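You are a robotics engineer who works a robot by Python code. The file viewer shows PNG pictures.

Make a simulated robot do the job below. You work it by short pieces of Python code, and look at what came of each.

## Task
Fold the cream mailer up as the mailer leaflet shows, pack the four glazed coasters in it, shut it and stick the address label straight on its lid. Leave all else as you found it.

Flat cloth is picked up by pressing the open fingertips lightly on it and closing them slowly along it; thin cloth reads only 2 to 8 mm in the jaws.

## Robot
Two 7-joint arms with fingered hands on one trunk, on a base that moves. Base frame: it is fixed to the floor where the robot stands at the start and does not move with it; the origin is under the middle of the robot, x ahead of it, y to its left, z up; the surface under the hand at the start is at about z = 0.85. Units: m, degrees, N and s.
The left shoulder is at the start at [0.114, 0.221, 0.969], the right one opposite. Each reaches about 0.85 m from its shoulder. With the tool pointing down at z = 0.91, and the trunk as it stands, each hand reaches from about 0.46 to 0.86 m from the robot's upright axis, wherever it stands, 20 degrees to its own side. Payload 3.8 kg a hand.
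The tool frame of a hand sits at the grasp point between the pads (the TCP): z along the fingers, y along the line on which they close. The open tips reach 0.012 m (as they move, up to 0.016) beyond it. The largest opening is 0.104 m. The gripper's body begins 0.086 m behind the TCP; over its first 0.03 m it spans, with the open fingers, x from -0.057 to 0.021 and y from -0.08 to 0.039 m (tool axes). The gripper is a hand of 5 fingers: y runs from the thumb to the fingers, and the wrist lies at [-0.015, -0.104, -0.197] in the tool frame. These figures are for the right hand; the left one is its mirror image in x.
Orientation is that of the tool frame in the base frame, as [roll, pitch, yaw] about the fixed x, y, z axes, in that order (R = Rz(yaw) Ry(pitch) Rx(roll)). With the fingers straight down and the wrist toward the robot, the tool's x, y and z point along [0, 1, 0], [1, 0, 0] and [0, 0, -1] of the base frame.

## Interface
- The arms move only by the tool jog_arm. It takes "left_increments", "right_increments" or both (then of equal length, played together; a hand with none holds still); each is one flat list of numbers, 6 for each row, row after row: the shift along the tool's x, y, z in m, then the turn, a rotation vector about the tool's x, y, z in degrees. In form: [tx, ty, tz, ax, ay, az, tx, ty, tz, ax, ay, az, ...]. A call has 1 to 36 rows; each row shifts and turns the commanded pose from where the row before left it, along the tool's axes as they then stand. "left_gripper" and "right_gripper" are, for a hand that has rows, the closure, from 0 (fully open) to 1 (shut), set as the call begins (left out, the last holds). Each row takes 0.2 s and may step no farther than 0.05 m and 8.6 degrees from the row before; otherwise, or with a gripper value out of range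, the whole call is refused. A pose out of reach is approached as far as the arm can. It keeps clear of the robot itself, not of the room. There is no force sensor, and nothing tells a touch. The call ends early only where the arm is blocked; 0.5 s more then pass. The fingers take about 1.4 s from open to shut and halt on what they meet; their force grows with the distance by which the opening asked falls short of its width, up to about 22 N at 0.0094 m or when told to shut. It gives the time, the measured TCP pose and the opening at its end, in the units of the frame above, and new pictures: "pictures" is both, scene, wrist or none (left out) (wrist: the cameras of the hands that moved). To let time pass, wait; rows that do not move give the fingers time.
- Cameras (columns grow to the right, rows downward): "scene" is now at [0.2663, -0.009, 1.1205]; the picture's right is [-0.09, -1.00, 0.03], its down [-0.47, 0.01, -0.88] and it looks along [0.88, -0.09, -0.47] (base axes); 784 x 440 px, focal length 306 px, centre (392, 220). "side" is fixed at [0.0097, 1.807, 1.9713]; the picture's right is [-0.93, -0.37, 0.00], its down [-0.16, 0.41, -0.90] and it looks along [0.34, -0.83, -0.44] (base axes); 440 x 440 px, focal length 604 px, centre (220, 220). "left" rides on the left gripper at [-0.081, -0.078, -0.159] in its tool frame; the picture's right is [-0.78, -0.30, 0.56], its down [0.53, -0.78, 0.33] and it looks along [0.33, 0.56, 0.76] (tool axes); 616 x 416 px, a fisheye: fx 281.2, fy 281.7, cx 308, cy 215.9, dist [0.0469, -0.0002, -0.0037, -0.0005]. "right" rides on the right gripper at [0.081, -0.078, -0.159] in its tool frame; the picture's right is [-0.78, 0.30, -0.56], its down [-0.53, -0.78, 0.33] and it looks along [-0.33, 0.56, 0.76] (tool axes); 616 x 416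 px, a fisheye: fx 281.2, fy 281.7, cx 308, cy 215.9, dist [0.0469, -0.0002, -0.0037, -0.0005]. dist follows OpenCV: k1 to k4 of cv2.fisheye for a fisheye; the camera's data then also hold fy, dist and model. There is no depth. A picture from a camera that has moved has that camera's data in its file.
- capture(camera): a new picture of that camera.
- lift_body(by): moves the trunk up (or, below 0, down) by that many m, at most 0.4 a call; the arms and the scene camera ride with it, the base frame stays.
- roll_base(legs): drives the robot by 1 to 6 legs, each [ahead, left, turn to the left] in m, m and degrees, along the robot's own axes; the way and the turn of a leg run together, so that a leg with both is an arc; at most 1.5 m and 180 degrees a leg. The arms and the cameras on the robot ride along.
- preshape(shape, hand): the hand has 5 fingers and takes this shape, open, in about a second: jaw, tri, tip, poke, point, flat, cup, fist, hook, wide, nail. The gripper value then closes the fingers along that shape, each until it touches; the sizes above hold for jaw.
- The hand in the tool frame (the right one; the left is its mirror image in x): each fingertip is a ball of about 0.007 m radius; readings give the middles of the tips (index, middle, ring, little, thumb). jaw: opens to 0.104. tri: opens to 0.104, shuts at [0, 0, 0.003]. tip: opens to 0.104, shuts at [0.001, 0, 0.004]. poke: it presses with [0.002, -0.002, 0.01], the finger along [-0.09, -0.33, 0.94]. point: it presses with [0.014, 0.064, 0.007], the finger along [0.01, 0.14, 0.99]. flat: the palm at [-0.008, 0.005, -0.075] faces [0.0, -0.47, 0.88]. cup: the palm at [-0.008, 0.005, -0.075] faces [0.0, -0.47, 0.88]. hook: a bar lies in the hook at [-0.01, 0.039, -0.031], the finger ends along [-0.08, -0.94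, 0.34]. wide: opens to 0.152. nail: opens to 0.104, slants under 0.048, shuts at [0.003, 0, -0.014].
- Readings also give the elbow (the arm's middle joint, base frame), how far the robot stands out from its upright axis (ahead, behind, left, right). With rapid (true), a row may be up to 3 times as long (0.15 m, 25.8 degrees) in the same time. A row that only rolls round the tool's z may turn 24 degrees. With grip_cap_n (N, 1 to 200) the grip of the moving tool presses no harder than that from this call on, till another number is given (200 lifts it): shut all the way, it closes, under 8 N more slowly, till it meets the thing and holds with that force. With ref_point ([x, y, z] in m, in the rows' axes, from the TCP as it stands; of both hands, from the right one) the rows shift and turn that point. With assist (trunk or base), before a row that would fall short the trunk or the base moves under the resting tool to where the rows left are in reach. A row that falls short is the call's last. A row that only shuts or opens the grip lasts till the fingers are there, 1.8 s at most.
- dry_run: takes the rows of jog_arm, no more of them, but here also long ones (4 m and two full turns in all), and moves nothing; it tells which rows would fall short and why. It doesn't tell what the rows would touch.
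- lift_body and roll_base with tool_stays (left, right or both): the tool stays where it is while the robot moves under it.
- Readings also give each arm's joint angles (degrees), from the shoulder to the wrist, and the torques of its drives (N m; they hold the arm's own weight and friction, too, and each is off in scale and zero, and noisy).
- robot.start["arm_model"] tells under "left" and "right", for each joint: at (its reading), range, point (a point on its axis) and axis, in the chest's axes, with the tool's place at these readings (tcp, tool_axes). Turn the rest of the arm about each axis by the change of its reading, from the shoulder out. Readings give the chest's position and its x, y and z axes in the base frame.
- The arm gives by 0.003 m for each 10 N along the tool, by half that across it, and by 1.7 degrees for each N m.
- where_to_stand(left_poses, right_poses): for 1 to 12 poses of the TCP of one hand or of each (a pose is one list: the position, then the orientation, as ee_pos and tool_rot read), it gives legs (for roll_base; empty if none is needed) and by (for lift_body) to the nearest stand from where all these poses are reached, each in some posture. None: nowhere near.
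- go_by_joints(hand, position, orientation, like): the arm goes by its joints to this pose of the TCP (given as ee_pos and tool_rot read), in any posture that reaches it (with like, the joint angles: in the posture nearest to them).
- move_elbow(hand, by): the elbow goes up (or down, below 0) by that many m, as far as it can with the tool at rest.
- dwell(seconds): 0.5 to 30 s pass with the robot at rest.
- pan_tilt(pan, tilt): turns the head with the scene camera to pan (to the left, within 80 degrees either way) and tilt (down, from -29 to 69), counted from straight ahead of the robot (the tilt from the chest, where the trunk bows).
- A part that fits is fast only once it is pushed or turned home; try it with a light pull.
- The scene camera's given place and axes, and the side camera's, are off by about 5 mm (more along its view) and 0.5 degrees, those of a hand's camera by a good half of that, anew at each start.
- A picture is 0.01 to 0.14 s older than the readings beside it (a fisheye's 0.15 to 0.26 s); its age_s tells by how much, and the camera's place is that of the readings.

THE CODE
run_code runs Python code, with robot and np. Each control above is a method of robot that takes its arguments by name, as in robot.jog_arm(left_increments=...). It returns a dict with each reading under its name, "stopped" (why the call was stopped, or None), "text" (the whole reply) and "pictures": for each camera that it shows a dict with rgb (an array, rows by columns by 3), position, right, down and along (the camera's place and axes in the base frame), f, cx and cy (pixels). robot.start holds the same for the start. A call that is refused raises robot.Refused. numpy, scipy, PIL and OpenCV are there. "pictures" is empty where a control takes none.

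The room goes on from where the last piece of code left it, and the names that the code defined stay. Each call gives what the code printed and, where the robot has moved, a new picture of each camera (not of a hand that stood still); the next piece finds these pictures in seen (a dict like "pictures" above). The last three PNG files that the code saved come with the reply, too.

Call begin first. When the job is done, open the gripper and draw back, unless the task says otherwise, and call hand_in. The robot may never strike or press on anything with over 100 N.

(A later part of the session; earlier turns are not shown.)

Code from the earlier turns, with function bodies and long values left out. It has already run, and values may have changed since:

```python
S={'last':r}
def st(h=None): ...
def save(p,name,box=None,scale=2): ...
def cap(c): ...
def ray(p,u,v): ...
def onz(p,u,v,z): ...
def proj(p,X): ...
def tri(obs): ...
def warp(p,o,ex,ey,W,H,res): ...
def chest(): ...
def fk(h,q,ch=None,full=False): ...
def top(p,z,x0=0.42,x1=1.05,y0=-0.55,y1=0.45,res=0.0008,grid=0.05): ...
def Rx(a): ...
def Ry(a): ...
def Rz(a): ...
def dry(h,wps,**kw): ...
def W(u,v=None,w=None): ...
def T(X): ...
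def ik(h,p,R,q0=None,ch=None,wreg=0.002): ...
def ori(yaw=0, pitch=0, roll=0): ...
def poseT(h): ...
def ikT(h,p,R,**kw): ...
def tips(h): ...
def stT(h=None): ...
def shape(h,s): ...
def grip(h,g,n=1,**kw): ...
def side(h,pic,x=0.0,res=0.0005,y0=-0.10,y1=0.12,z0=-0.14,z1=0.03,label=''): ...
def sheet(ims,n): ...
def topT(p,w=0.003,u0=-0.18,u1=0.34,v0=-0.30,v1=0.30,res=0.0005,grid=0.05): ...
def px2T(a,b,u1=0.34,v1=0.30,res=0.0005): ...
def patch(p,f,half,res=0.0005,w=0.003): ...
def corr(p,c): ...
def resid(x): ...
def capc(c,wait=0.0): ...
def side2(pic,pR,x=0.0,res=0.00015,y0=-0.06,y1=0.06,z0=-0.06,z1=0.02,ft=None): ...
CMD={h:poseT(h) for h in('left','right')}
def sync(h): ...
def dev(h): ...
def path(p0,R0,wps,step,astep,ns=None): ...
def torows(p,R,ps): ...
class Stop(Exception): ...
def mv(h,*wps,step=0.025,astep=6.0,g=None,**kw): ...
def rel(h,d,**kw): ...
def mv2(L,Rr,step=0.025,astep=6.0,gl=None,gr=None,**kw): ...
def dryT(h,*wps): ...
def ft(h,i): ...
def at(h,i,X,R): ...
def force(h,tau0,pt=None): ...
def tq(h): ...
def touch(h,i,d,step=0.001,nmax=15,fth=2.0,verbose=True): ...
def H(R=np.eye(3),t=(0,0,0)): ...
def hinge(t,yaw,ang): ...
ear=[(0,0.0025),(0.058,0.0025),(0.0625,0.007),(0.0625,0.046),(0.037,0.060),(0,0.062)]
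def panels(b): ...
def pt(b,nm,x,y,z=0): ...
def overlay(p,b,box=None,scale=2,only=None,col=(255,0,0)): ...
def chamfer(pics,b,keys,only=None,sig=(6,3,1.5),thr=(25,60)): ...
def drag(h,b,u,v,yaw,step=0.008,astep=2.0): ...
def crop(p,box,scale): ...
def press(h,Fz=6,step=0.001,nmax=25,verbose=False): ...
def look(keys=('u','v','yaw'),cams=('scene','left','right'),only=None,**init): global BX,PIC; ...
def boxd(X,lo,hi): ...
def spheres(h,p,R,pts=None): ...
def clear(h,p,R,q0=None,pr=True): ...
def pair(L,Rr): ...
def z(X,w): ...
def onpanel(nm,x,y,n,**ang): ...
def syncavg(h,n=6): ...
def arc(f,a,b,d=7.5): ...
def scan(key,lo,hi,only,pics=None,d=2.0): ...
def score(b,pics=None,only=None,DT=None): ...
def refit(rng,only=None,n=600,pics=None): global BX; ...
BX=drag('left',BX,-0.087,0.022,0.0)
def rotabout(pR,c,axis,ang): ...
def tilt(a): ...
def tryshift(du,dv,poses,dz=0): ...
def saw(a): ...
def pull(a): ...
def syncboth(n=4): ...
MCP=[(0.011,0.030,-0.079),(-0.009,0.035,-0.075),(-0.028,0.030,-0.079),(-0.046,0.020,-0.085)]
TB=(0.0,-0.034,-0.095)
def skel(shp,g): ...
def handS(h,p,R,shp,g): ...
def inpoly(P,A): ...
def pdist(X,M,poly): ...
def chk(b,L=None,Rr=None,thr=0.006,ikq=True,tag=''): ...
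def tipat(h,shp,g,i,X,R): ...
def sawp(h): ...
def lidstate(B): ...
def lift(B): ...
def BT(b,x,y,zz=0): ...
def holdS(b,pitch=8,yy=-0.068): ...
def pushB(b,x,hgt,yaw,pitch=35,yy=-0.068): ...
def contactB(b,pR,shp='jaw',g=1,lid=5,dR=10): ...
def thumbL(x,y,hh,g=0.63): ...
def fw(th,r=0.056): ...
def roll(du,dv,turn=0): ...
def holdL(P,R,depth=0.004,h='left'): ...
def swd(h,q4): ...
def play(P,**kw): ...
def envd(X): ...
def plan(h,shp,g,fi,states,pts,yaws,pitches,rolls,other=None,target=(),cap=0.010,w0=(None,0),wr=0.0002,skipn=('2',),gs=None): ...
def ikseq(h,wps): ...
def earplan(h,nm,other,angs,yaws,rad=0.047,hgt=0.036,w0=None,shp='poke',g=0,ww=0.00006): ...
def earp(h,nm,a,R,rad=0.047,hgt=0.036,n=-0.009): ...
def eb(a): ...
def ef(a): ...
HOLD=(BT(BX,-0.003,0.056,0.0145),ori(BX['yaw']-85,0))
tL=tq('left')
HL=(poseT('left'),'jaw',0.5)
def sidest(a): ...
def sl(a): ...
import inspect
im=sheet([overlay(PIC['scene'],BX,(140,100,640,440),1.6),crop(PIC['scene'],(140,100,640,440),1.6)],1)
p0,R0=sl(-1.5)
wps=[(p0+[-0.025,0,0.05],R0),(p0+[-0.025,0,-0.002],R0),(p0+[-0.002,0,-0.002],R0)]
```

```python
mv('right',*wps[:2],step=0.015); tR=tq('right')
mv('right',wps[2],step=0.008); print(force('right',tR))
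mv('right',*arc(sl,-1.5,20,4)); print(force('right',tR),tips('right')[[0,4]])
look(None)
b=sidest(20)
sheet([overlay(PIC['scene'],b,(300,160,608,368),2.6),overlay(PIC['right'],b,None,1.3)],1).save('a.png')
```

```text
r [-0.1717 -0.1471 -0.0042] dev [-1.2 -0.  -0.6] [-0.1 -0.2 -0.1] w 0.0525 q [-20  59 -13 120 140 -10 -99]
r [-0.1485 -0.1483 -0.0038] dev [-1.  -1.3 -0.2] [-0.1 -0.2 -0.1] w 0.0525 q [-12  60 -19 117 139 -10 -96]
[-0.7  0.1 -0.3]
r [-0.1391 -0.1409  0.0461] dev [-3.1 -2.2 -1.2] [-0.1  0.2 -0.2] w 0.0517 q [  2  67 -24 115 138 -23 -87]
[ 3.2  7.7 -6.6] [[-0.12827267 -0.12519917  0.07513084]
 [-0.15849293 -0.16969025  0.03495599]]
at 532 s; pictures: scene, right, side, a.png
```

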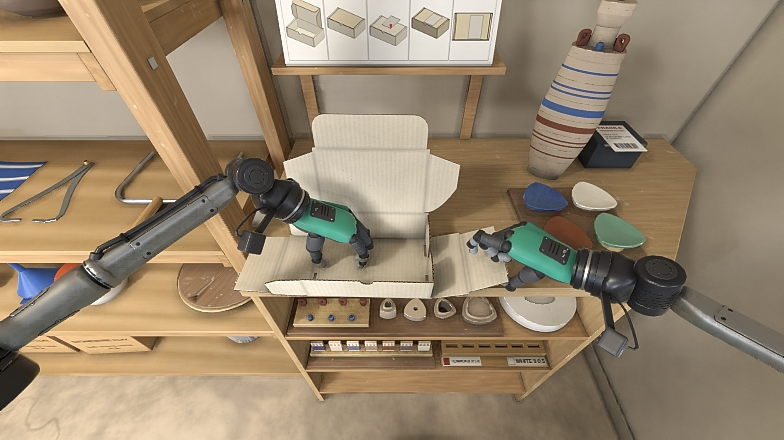

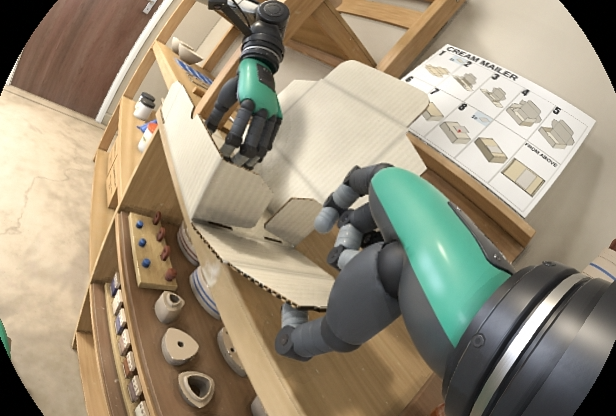

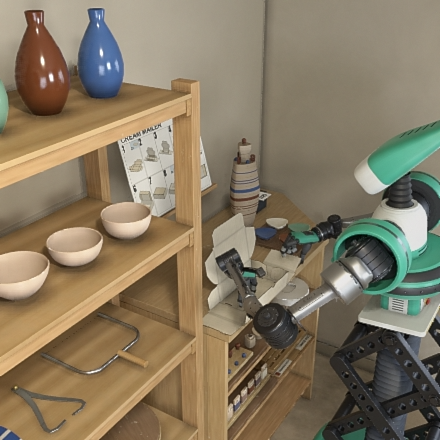

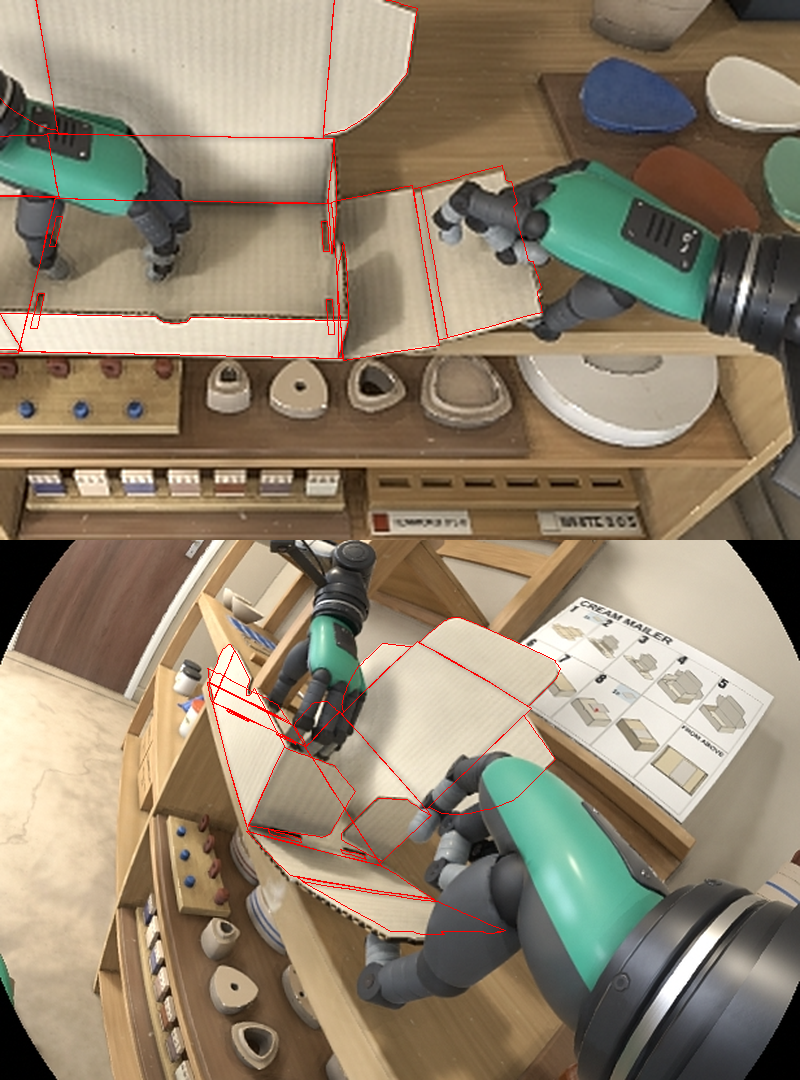

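```python
mv('right',*arc(sl,20,55,5)); print(tips('right')[[0,4]])
BX.update(R=55,iR=14)
look(None); refit(dict(R=15,iR=20,u=0.002,v=0.002,yaw=1),n=300)
sheet([overlay(PIC['scene'],BX,(300,160,608,368),2.6),overlay(PIC['right'],BX,None,1.3)],1).save('a.png')
```

```text
r [-0.1393 -0.0934  0.1006] dev [-2.1 -3.5  0.2] [-0.1 -0.1  0.1] w 0.0515 q [ 32  64 -40 114 117 -42 -60]
[[-0.13263059 -0.0710894   0.12630497]
 [-0.15041184 -0.12724033  0.0948682 ]]
{'R': 50.779, 'iR': 17.4203, 'u': -0.1062, 'v': 0.0504, 'yaw': -0.8732} score 0.51
at 535 s; pictures: scene, right, side, a.png
```

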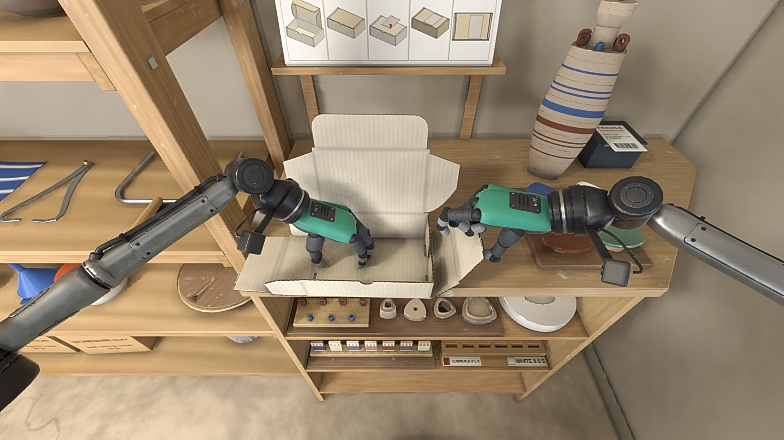

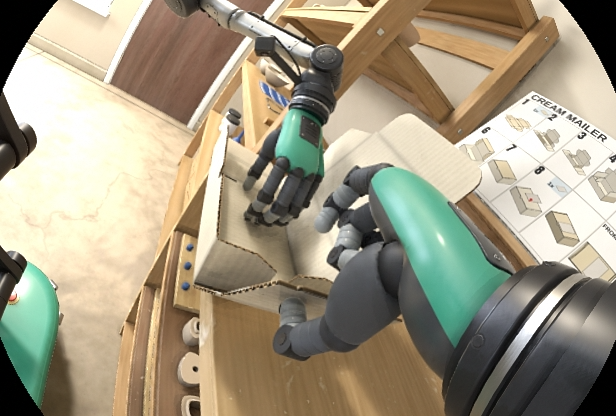

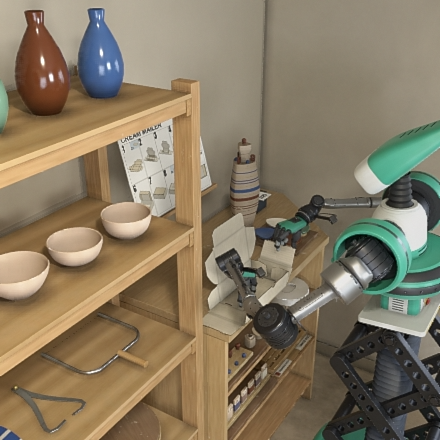

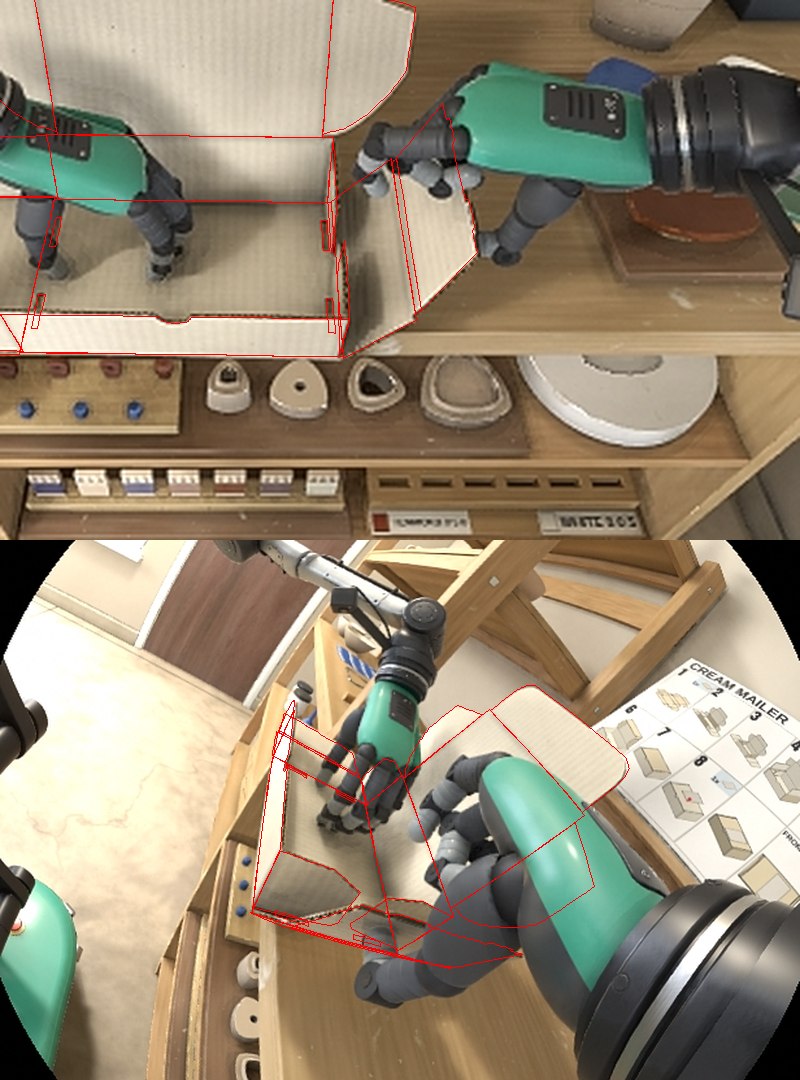

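```python
print(ear)
mv('right',*arc(sl,55,88,5)); print(tips('right')[[0,4]])
BX.update(R=84,iR=20)
look(None); refit(dict(R=12,iR=20,u=0.002,v=0.002,yaw=1,eFR=5,eBR=5),n=300)
sheet([overlay(PIC['scene'],BX,(300,160,608,368),2.6),overlay(PIC['right'],BX,None,1.3)],1).save('a.png')
overlay(PIC['left'],BX,None,1.6).save('b.png')
```

```text
[(0, 0.0025), (0.058, 0.0025), (0.0625, 0.007), (0.0625, 0.046), (0.037, 0.06), (0, 0.062)]
r [-0.1371 -0.0276  0.1177] dev [-2.4  1.2  0. ] [-0.1 -0.2 -0.5] w 0.0517 q [ 45  56 -50 117  97 -42 -37]
[[-0.12980421 -0.00369089  0.14176187]
 [-0.14958366 -0.06115009  0.11447552]]
{'R': 96.6349, 'iR': 1.2963, 'u': -0.1071, 'v': 0.0492, 'yaw': -0.9088, 'eFR': 93.9016, 'eBR': 93.3909} score 0.51
at 538 s; pictures: scene, right, side, a.png, b.png
```

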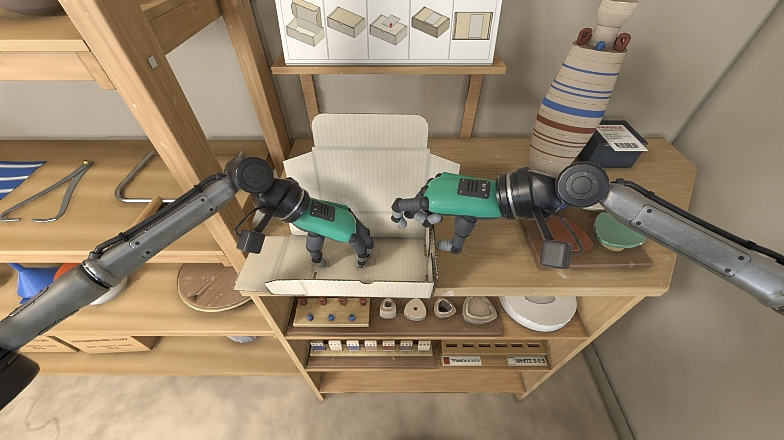

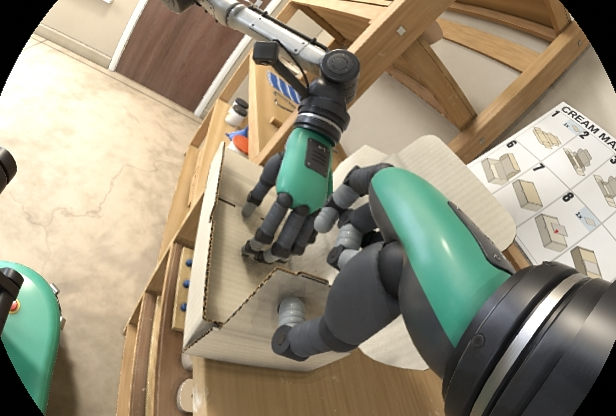

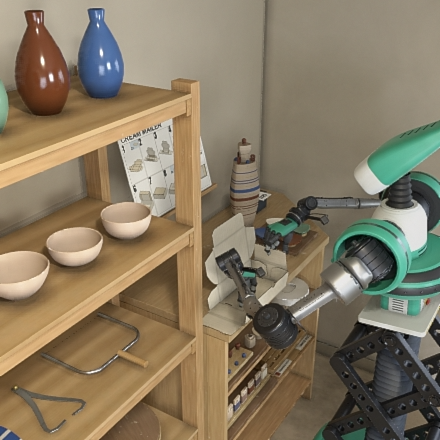

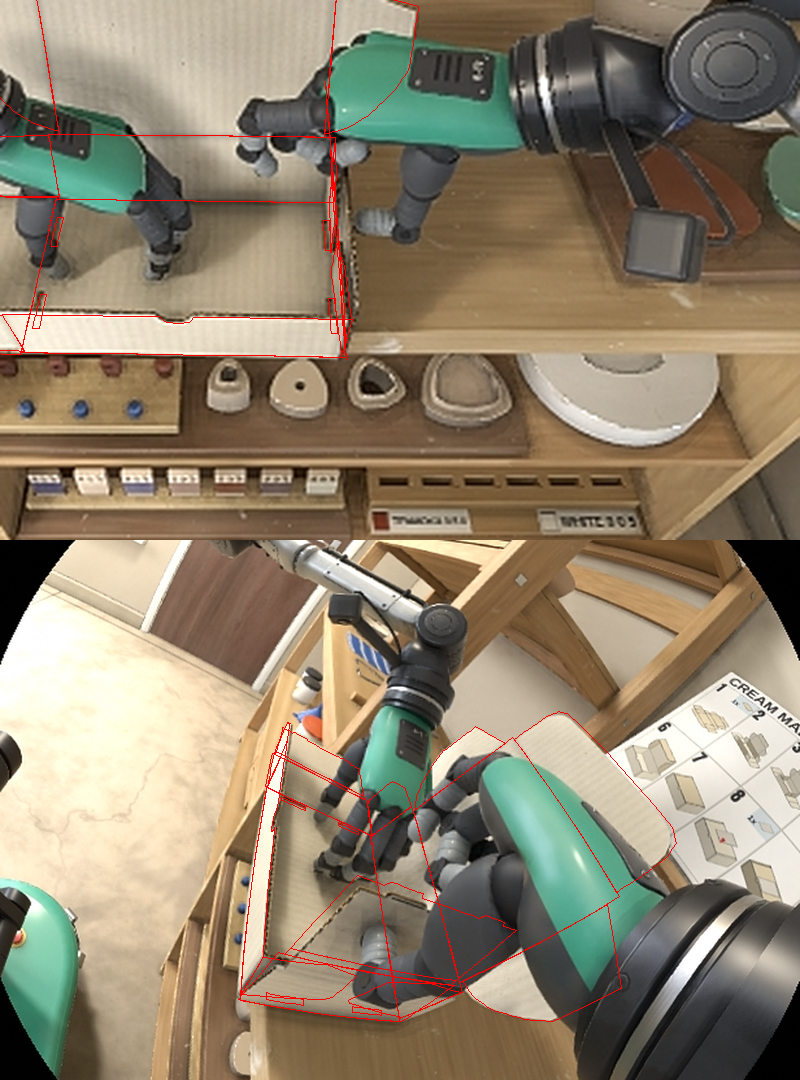

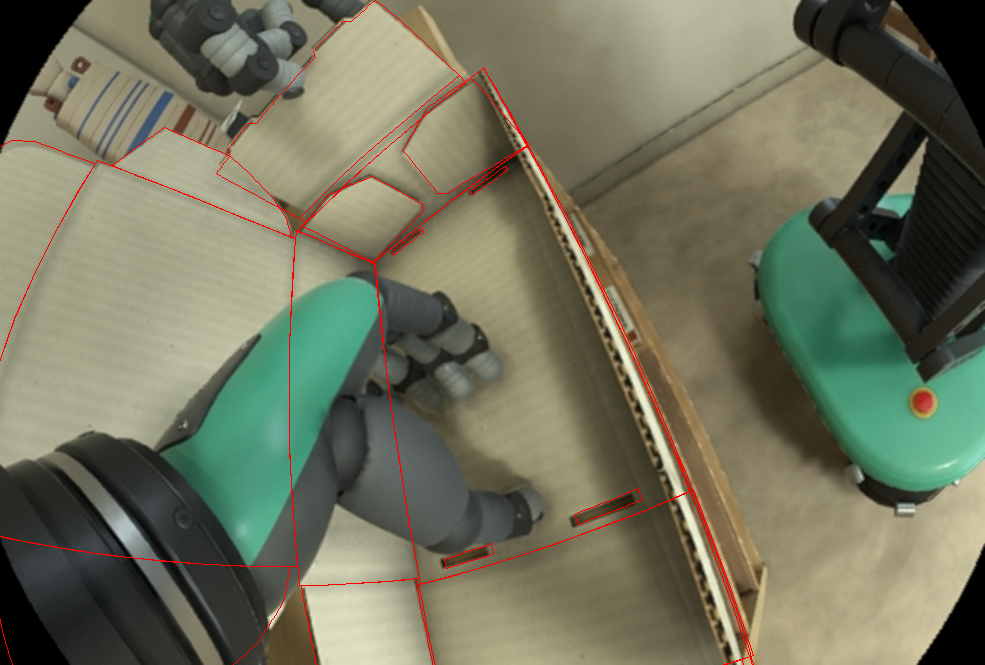

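```python
BX.update(R=83,iR=15,eFR=92,eBR=92,u=-0.1065,v=0.0505)
mv('right',*arc(sl,88,38,7))
rel('right',[0,-0.03,0.0]); rel('right',[-0.01,-0.02,0.05])
BX.update(R=45,iR=2)
look(None); refit(dict(R=12,iR=10,u=0.002,v=0.002,yaw=1,eFR=5,eBR=5,F=2,B=2),n=400)
sheet([overlay(PIC['scene'],BX,(300,160,608,368),2.6),overlay(PIC['right'],BX,None,1.3)],1).save('a.png')
for g in (0,0.3,0.5,0.7,0.85,1): print(g,np.round(skel('jaw',g)[[0,1,2,4]].reshape(4,-1),3).tolist())
print(MCP,TB)
```

```text
r [-0.1357 -0.1189  0.0816] dev [-0.  -3.   1.4] [-0.2  0.1 -0.3] w 0.0518 q [ 24  66 -36 111 128 -41 -74]
r [-0.1373 -0.149   0.081 ] dev [-1.6 -3.1  0.8] [-0.1  0.1 -0.2] w 0.0518 q [ 20  68 -32 109 133 -44 -79]
r [-0.1476 -0.1686  0.1322] dev [-1.9 -2.7  2. ] [-0.1  0.1 -0.2] w 0.0518 q [ 17  77 -24 114 140 -45 -77]
{'R': 43.6211, 'iR': 9.5958, 'u': -0.1066, 'v': 0.0514, 'yaw': -1.352, 'eFR': 90.2366, 'eBR': 91.3906, 'F': 81.5803, 'B': 80.8488} score 0.55
0 [[0.008, 0.046, -0.034, 0.007, 0.055, -0.008, 0.006, 0.059, 0.003], [-0.01, 0.06, -0.04, -0.011, 0.06, -0.012, -0.011, 0.059, 0.004], [-0.028, 0.056, -0.04, -0.028, 0.06, -0.014, -0.028, 0.06, 0.0], [0.0, -0.047, -0.053, 0.0, -0.061, -0.017, 0.0, -0.06, 0.002]]
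0.3 [[0.008, 0.044, -0.034, 0.007, 0.046, -0.008, 0.006, 0.044, 0.003], [-0.01, 0.054, -0.037, -0.011, 0.05, -0.01, -0.011, 0.044, 0.004], [-0.028, 0.05, -0.038, -0.028, 0.048, -0.013, -0.028, 0.044, 0.0], [0.0, -0.046, -0.053, 0.0, -0.052, -0.016, 0.0, -0.044, 0.002]]
0.5 [[0.008, 0.043, -0.033, 0.007, 0.039, -0.007, 0.006, 0.034, 0.003], [-0.01, 0.051, -0.035, -0.011, 0.042, -0.01, -0.011, 0.033, 0.003], [-0.028, 0.046, -0.037, -0.028, 0.041, -0.012, -0.028, 0.034, 0.0], [0.0, -0.045, -0.053, 0.0, -0.047, -0.016, 0.0, -0.034, 0.002]]
0.7 [[0.008, 0.036, -0.033, 0.007, 0.029, -0.007, 0.006, 0.024, 0.003], [-0.01, 0.044, -0.033, -0.011, 0.033, -0.009, -0.011, 0.023, 0.003], [-0.028, 0.04, -0.036, -0.028, 0.031, -0.012, -0.028, 0.024, 0.0], [0.0, -0.042, -0.052, 0.0, -0.038, -0.016, 0.0, -0.024, 0.003]]
0.85 [[0.008, 0.028, -0.032, 0.007, 0.02, -0.007, 0.006, 0.015, 0.004], [-0.01, 0.037, -0.032, -0.011, 0.025, -0.008, -0.011, 0.015, 0.004], [-0.028, 0.033, -0.035, -0.028, 0.023, -0.011, -0.027, 0.016, 0.0], [0.0, -0.038, -0.051, 0.0, -0.028, -0.017, 0.0, -0.016, 0.003]]
1 [[0.008, 0.019, -0.032, 0.007, 0.01, -0.007, 0.006, 0.007, 0.004], [-0.01, 0.03, -0.031, -0.011, 0.016, -0.008, -0.011, 0.007, 0.004], [-0.028, 0.026, -0.034, -0.028, 0.014, -0.011, -0.027, 0.008, 0.0], [0.0, -0.034, -0.05, 0.0, -0.018, -0.017, 0.0, -0.008, 0.003]]
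[(0.011, 0.03, -0.079), (-0.009, 0.035, -0.075), (-0.028, 0.03, -0.079), (-0.046, 0.02, -0.085)] (0.0, -0.034, -0.095)
at 543 s; pictures: scene, right, side, a.png
```

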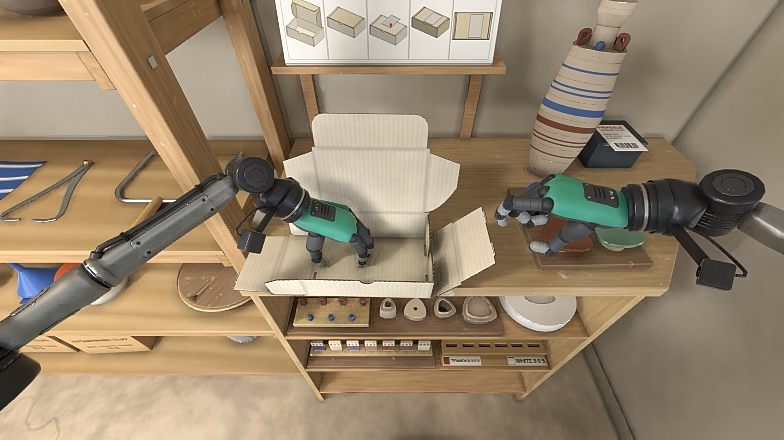

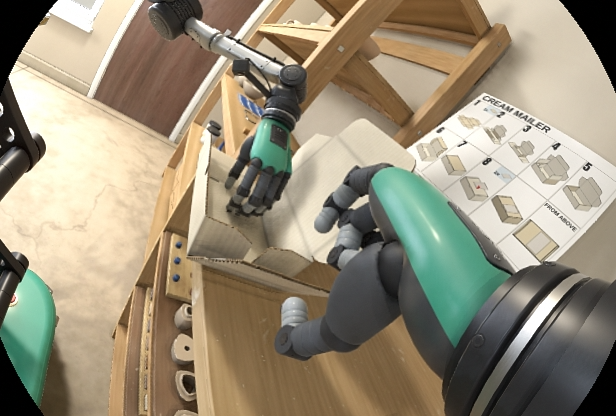

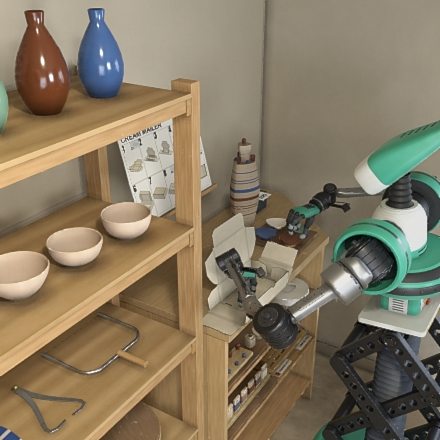

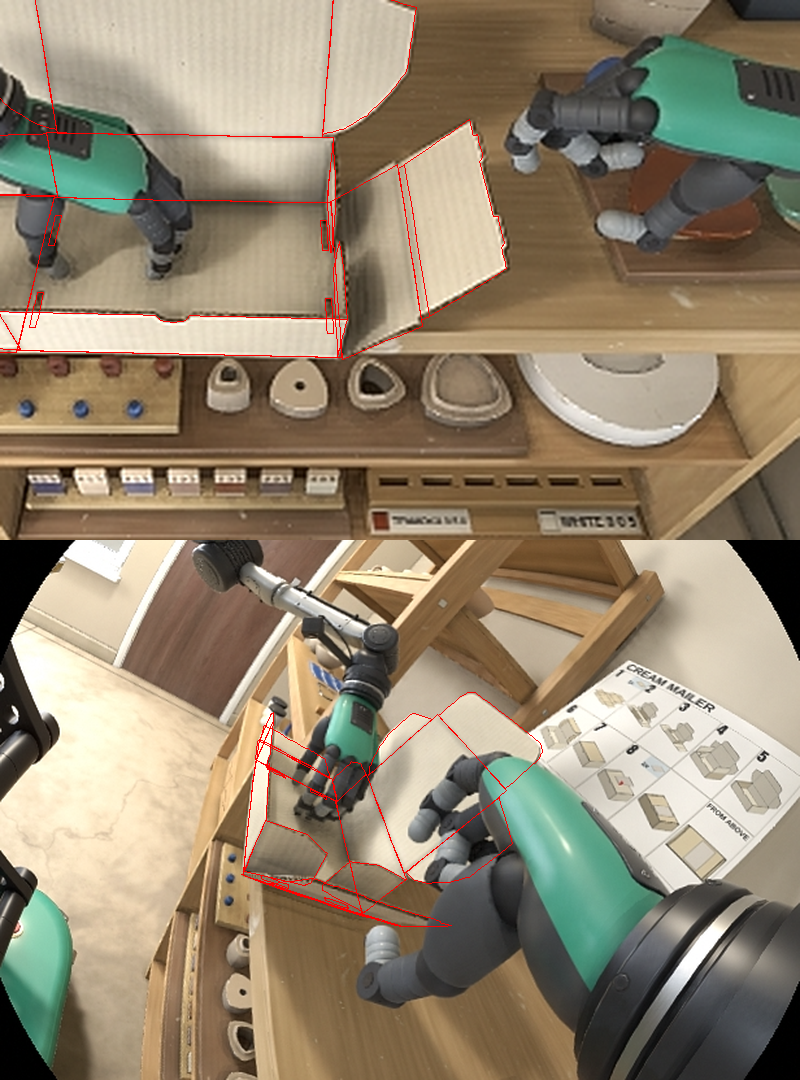

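```python
BX.update(R=44,iR=8,v=0.051)
def toB(X,b=None):
    b=b or BX; return (np.asarray(X)-[b['u'],b['v'],0])@Rz(b['yaw'])
def rollp(h,Ra,ia,r,pitch,g=None,x=-0.005,tv=0.1175,dy=0):
    sd='R' if h=='right' else 'L'; s=1 if h=='right' else -1
    st=dict(BX,**{sd:Ra,'i'+sd:ia}); X=pt(st,'i'+sd,r,x*s,-0.009); R=ori(BX['yaw']+s*(90+dy),pitch)
    def th(g):
        p,_=tipat(h,'jaw',g,1,X,R); return toB(p+R@(skel('jaw',g)[4][2]*[s,1,1]))
    if g is None:
        gs=np.linspace(0,1,201); g=float(gs[np.argmin([abs(abs(th(k)[1])-tv) for k in gs])])
    return tipat(h,'jaw',g,1,X,R),g,st,th(g),toB(X)
def showroll(h,seq,other,**kw):
    for a in seq:
        P,g,st,t,X=rollp(h,*a,**kw); print(a,'g',round(g,2),'finger',np.round(X,3),'thumb',np.round(t,3))
        chk(st,*((other,(P,'jaw',g)) if h=='right' else ((P,'jaw',g),other)),thr=0.004,tag='    ')
seq=[(35,8,0.048,45,0.5),(44,8,0.048,45,0.5),(60,17,0.048,42,0.5),(88,18,0.048,35,0.5),(88,50,0.048,33,0.5),(88,75,0.047,30,0.5),(89,90,0.046,28),(89,105,0.046,23),(89,120,0.045,17),(89,135,0.045,11),(89,150,0.044,6),(89,165,0.044,1),(90,180,0.044,-3)]
showroll('right',seq,HL)
```

```text
(35, 8, 0.048, 45, 0.5) g 0.5 finger [-0.005 -0.206  0.068] thumb [-0.016 -0.255  0.021]
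     L q[ 46  41 -50  98  83 -71 -48] base:thumb2 3 | R q[ 27  53 -32  81 141 -76 -98] iR:middle1 -8, coast:thumb0 3 | hh middle0-middle2 195
(44, 8, 0.048, 45, 0.5) g 0.5 finger [-0.005 -0.195  0.082] thumb [-0.016 -0.243  0.035]
     L q[ 46  41 -50  98  83 -71 -48] base:thumb2 3 | R q[ 27  53 -32  84 141 -74 -96] iR:middle1 -7 | hh middle0-middle2 186
(60, 17, 0.048, 42, 0.5) g 0.5 finger [-0.005 -0.162  0.107] thumb [-0.016 -0.213  0.062]
     L q[ 46  41 -50  98  83 -71 -48] base:thumb2 3 | R q[ 30  54 -34  92 137 -68 -88] iR:middle1 -1 | hh middle0-middle2 160
(88, 18, 0.048, 35, 0.5) g 0.5 finger [-0.005 -0.105  0.12 ] thumb [-0.016 -0.161  0.082]
     L q[ 46  41 -50  98  83 -71 -48] base:thumb2 3 | R q[ 37  53 -40  99 126 -60 -75] iR:index2 1 | hh palm-middle2 110
(88, 50, 0.048, 33, 0.5) g 0.5 finger [-0.005 -0.079  0.109] thumb [-0.016 -0.136  0.073]
     L q[ 46  41 -50  98  83 -71 -48] base:thumb2 3 | R q[ 40  50 -44 100 121 -58 -72] iR:middle2 1 | hh palm-middle2 82
(88, 75, 0.047, 30, 0.5) g 0.5 finger [-0.005 -0.065  0.092] thumb [-0.016 -0.124  0.059]
     L q[ 46  41 -50  98  83 -71 -48] base:thumb2 3 | R q[ 41  48 -46 100 117 -57 -69] iR:middle2 1 | hh middle0-middle2 64
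(89, 90, 0.046, 28) g 0.52 finger [-0.005 -0.06   0.079] thumb [-0.016 -0.118  0.049]
     L q[ 46  41 -50  98  83 -71 -48] base:thumb2 3 | R q[ 42  47 -48  99 114 -56 -67] eFR:thumb2 4, R:thumb2 -0, iR:middle2 1 | hh middle0-middle2 55
(89, 105, 0.046, 23) g 0.53 finger [-0.005 -0.058  0.066] thumb [-0.016 -0.117  0.042]
     L q[ 46  41 -50  98  83 -71 -48] base:thumb2 3 | R q[ 44  46 -50 100 108 -57 -62] eFR:thumb2 4, R:thumb2 -0, iR:middle2 1 | hh middle0-ring2 49
(89, 120, 0.045, 17) g 0.58 finger [-0.005 -0.061  0.054] thumb [-0.016 -0.117  0.037]
     L q[ 46  41 -50  98  83 -71 -48] base:thumb2 3 | R q[ 46  45 -52 100 101 -59 -56] eFR:thumb2 4, R:thumb2 -0, iR:middle2 1 | hh middle0-middle1 46
(89, 135, 0.045, 11) g 0.64 finger [-0.005 -0.065  0.043] thumb [-0.016 -0.117  0.033]
     L q[ 46  41 -50  98  83 -71 -48] base:thumb2 3 | R q[ 48  44 -53 101  94 -62 -51] eFR:thumb2 4, R:thumb2 -0, iR:middle2 1 | hh middle0-middle1 46
(89, 150, 0.044, 6) g 0.72 finger [-0.005 -0.073  0.034] thumb [-0.016 -0.118  0.03 ]
     L q[ 46  41 -50  98  83 -71 -48] base:thumb2 3 | R q[ 50  42 -55 101  89 -65 -47] eFR:thumb2 4, R:thumb2 0, iR:middle2 1 | hh middle0-middle0 48
(89, 165, 0.044, 1) g 0.82 finger [-0.005 -0.083  0.026] thumb [-0.016 -0.117  0.026]
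     L q[ 46  41 -50  98  83 -71 -48] base:thumb2 3 | R q[ 51  41 -56 101  85 -68 -44] eFR:thumb2 4, R:thumb2 -0, iR:middle2 1 | hh middle0-middle0 51
(90, 180, 0.044, -3) g 0.92 finger [-0.005 -0.094  0.021] thumb [-0.016 -0.117  0.023]
     L q[ 46  41 -50  98  83 -71 -48] base:thumb2 3 | R q[ 52  40 -57 101  81 -71 -42] eFR:thumb2 4, eBR:ring2 4, R:thumb2 0, iR:middle2 1 | hh middle0-middle0 57
at 543 s; pictures: none, as the robot has not moved
```

```python
P0=rollp('right',36,8,0.056,45,0.5)[0]
pre=(P0[0]+[0,-0.02,0.06],P0[1])
chk(BX,HL,(pre,'jaw',0.0));chk(BX,HL,(P0,'jaw',0.5)); chk(BX,HL,(CMD['right'],'jaw',0.0))
A=[rollp('right',*a)[0] for a in [(44,8,0.056,45,0.5),(52,14,0.055,44,0.5),(62,17,0.053,42,0.5),(75,18,0.051,38,0.5),(87,18,0.049,35,0.5),(88,35,0.048,34,0.5),(88,50,0.048,33,0.5),(88,63,0.047,32,0.5),(88,75,0.047,30,0.5)]]
dryT('right',pre,P0,*A)
mv('right',pre); shape('right','jaw'); grip('right',0.5,grip_cap_n=200); print(S['right_width'])
mv('right',P0,step=0.015)
mv('right',*A,step=0.012)
print(np.round(toB(tips('right')),4))
BX.update(R=87,iR=72)
look(None); refit(dict(R=6,iR=15,u=0.002,v=0.002,yaw=1,F=3,B=3),n=300)
sheet([overlay(PIC['scene'],BX,(300,160,608,368),2.6),overlay(PIC['right'],BX,None,1.3)],1).save('a.png')
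overlay(PIC['left'],BX,None,1.6).save('b.png')
```

```text
L q[ 46  41 -50  98  83 -71 -48] base:thumb2 3, table:thumb2 4 | R q[ 28  59 -28  86 145 -77 -92]  | hh palm-middle2 222
 L q[ 46  41 -50  98  83 -71 -48] base:thumb2 3, table:thumb2 4 | R q[ 27  53 -32  81 141 -77 -98]  | hh middle0-middle2 201
 L q[ 46  41 -50  98  83 -71 -48] base:thumb2 3, table:thumb2 4 | R q[ 18  76 -25 113 140 -45 -77]  | hh palm-index2 183
every row is in reach
r [-0.1311 -0.2064  0.1154] dev [-2.9 -1.1  1.5] [-0.1  0.1 -0.2] w 0.0518 q [ 28  60 -28  87 145 -77 -92]
0.0522
r [-0.1319 -0.1857  0.0548] dev [-3.7 -0.4  0.9] [-0.1  0.  -0. ] w 0.0522 q [ 26  54 -32  82 142 -76 -98]
r [-0.1257 -0.0472  0.0783] dev [-0.9 -3.4 -0.1] [ 0.  -0.  -0.1] w 0.0532 q [ 41  48 -46 100 117 -56 -69]
[[-0.0222 -0.0667  0.0913]
 [-0.0055 -0.069   0.0919]
 [ 0.0104 -0.0706  0.0954]
 [ 0.0253 -0.074   0.1068]
 [-0.0173 -0.1263  0.0597]]
{'R': 91.0591, 'iR': 71.362, 'u': -0.1066, 'v': 0.05, 'yaw': -1.3055, 'F': 81.5216, 'B': 80.5125} score 0.49
at 553 s; pictures: scene, right, side, a.png, b.png
```

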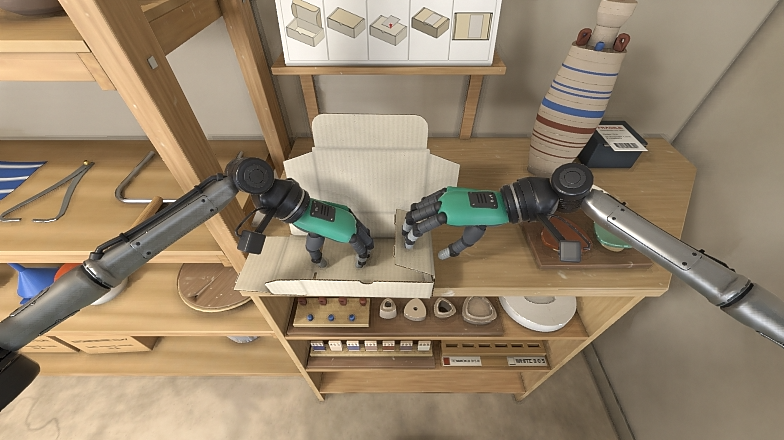

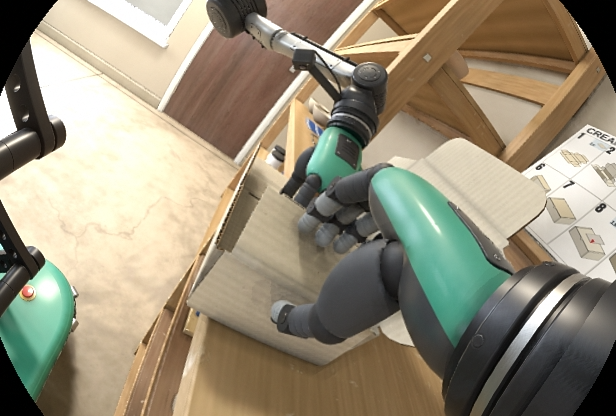

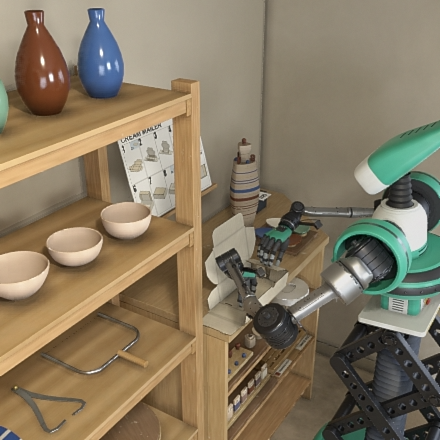

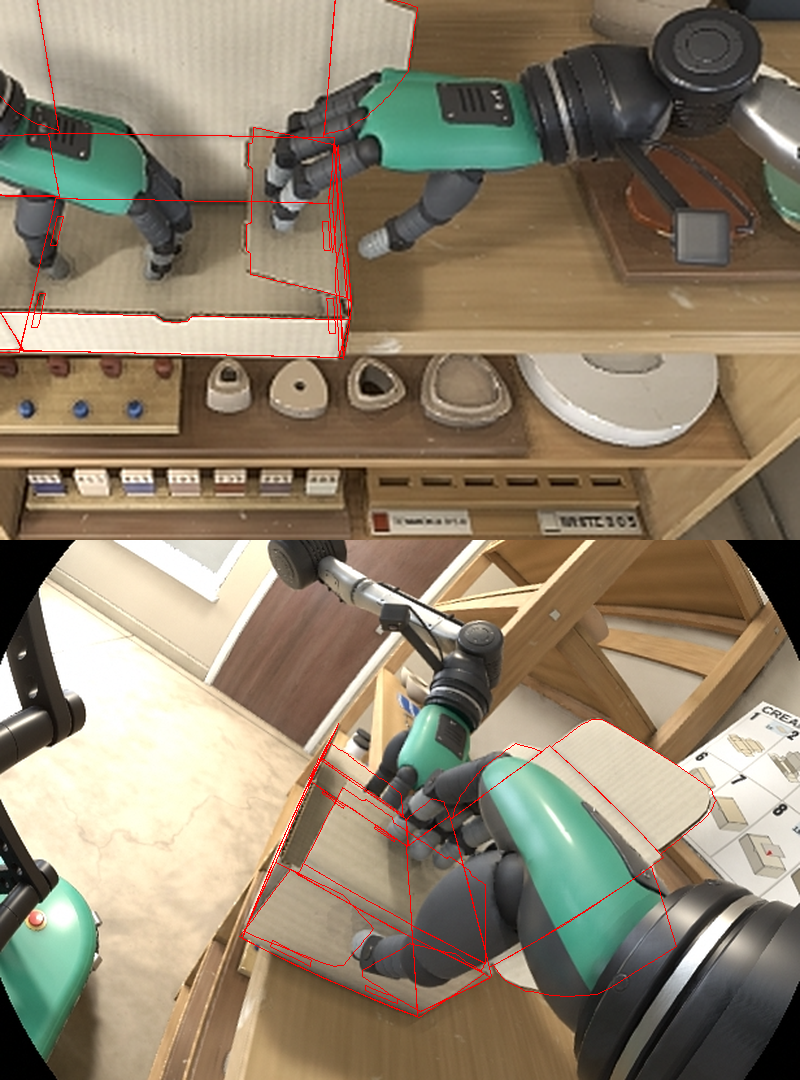

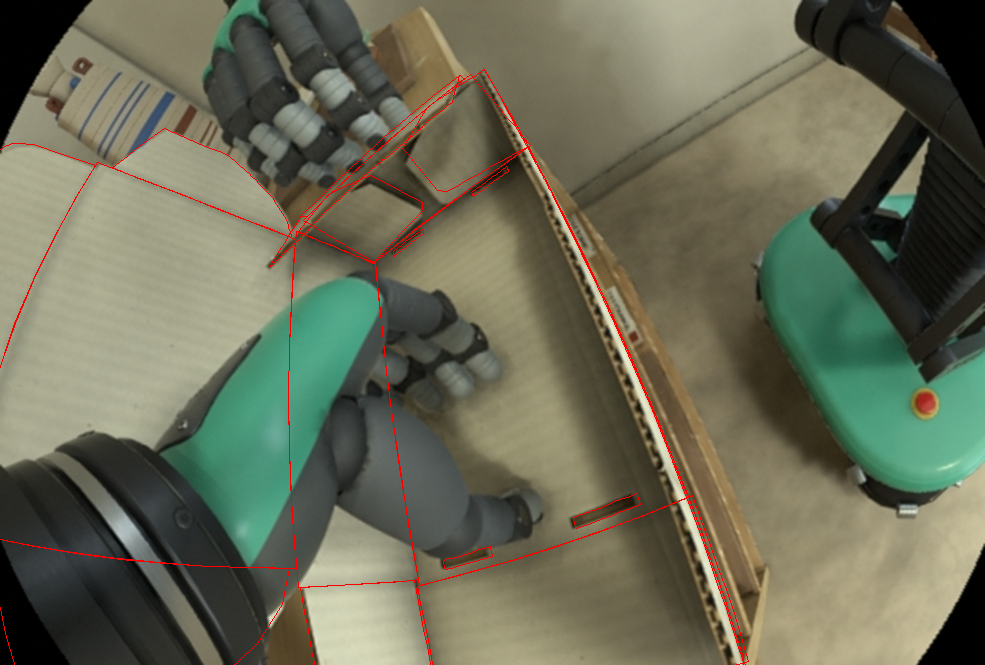

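```python
CMD['right']=(CMD['right'][0]+[-0.002,-0.0018,0.0005],CMD['right'][1])
BX.update(v=0.0505,yaw=-1.3)
def rollgo(h,seq,**kw):
    for a in seq:
        P,g,st,t,X=rollp(h,*a,**kw); mv(h,P,step=0.006,astep=3,g=g,quiet=True)
        print(a,'g',round(g,2),'w',S[h+'_width'],'dev',dev(h)[0],'mid/thumb',np.round(toB(tips(h))[[1,4]],4).tolist())
rollgo('right',[(89,90,0.046,28),(89,105,0.046,23),(89,120,0.045,17),(89,135,0.045,11)])
BX.update(R=89,iR=135)
look(None); refit(dict(R=6,iR=15,u=0.002,v=0.002,yaw=1,F=3,B=3),n=300)
sheet([overlay(PIC['scene'],BX,(300,160,608,368),2.6),overlay(PIC['right'],BX,None,1.3)],1).save('a.png')
overlay(PIC['left'],BX,(150,0,450,220),3.2).save('b.png')
```

```text
(89, 90, 0.046, 28) g 0.52 w 0.0507 dev [ 1.1 -1.   0.9] mid/thumb [[-0.0031, -0.0603, 0.0796], [-0.0149, -0.1183, 0.0493]]
(89, 105, 0.046, 23) g 0.53 w 0.049 dev [ 1.4 -0.9  1.1] mid/thumb [[-0.0038, -0.0589, 0.0658], [-0.0144, -0.1173, 0.0425]]
(89, 120, 0.045, 17) g 0.58 w 0.0418 dev [ 1.5 -1.4  0.5] mid/thumb [[-0.0033, -0.0611, 0.0534], [-0.0141, -0.1148, 0.0395]]
(89, 135, 0.045, 11) g 0.64 w 0.0365 dev [ 1.5 -1.4  2.4] mid/thumb [[-0.0037, -0.0676, 0.0438], [-0.0163, -0.116, 0.0367]]
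{'R': 91.826, 'iR': 131.9409, 'u': -0.1071, 'v': 0.0501, 'yaw': -0.6415, 'F': 82.0697, 'B': 83.0912} score 0.47
at 557 s; pictures: scene, right, side, a.png, b.png
```

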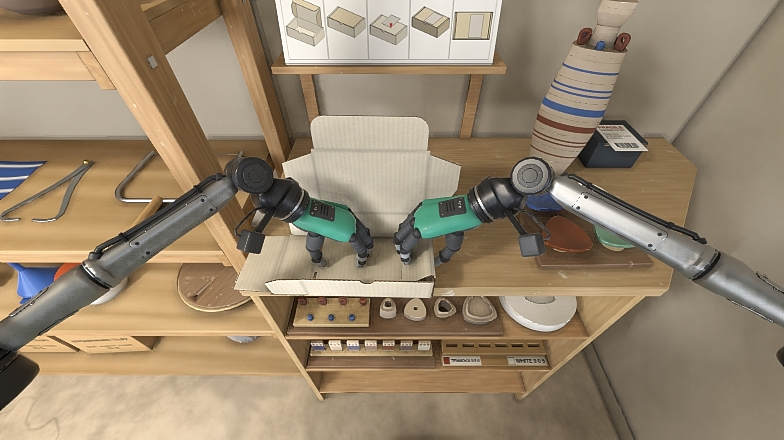

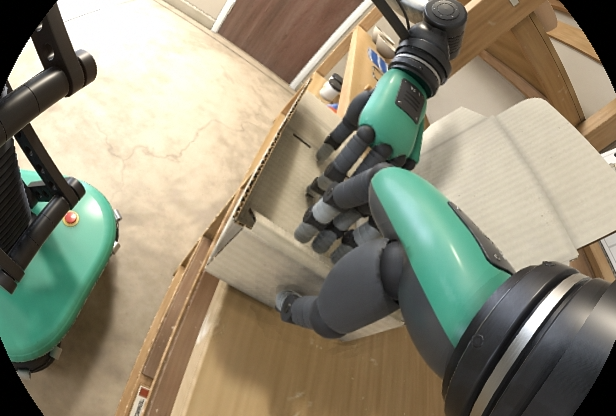

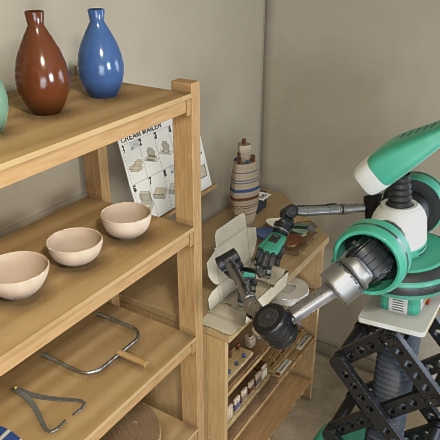

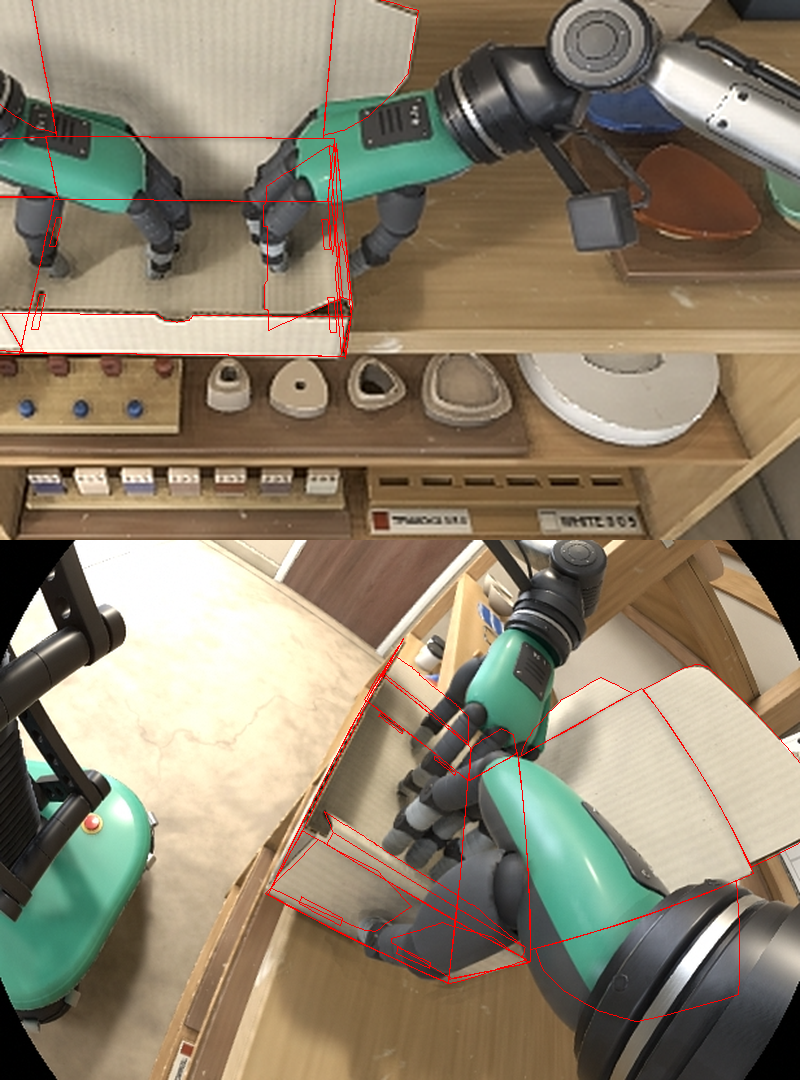

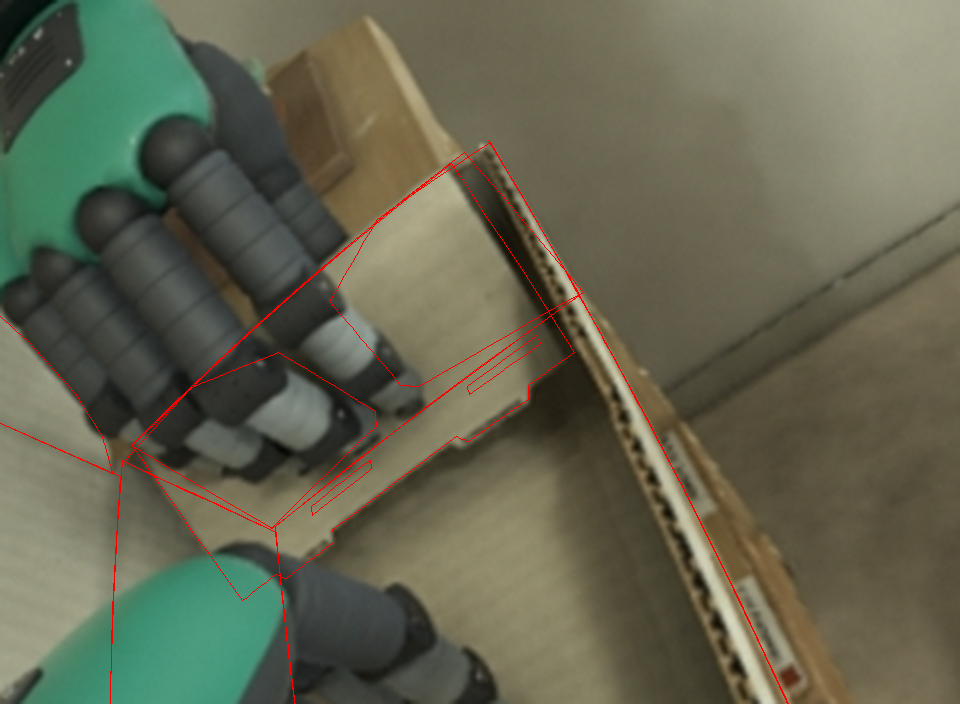

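```python
BX.update(yaw=-1.0,u=-0.1068,v=0.0503)
rollgo('right',[(89,150,0.044,6),(89,160,0.044,3),(90,170,0.044,0),(90,180,0.044,-3)])
BX.update(R=90,iR=178)
look(None)
crop(PIC['left'],(150,0,450,220),3.2).save('a.png')
grip('right',1.0,n=3); print(S['right_width'],np.round(toB(tips('right')),4))
look(None); refit(dict(R=4,iR=6,u=0.002,v=0.002,yaw=1,F=5,B=5),n=300)
overlay(PIC['left'],BX,(150,0,450,220),3.2).save('b.png')
```

```text
(89, 150, 0.044, 6) g 0.72 w 0.0313 dev [ 0.3 -0.8  1.5] mid/thumb [[-0.0049, -0.073, 0.0339], [-0.0156, -0.1172, 0.0321]]
(89, 160, 0.044, 3) g 0.78 w 0.0276 dev [ 0.3 -0.1  3. ] mid/thumb [[-0.0042, -0.0793, 0.0315], [-0.0155, -0.1148, 0.0314]]
(90, 170, 0.044, 0) g 0.84 w 0.0224 dev [0.4 1.1 4.8] mid/thumb [[-0.0041, -0.0835, 0.03], [-0.0159, -0.115, 0.0307]]
(90, 180, 0.044, -3) g 0.92 w 0.0203 dev [1.8 3.3 5.7] mid/thumb [[-0.0028, -0.085, 0.0282], [-0.0146, -0.1138, 0.0292]]
0.0202 [[-0.0192 -0.0854  0.027 ]
 [-0.0029 -0.0851  0.0282]
 [ 0.0141 -0.0858  0.0316]
 [ 0.0288 -0.087   0.0426]
 [-0.0147 -0.1139  0.0292]]
{'R': 91.3751, 'iR': 185.3815, 'u': -0.1075, 'v': 0.049, 'yaw': -1.4392, 'F': 81.2824, 'B': 83.9173} score 0.45
at 562 s; pictures: scene, right, side, a.png, b.png
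```

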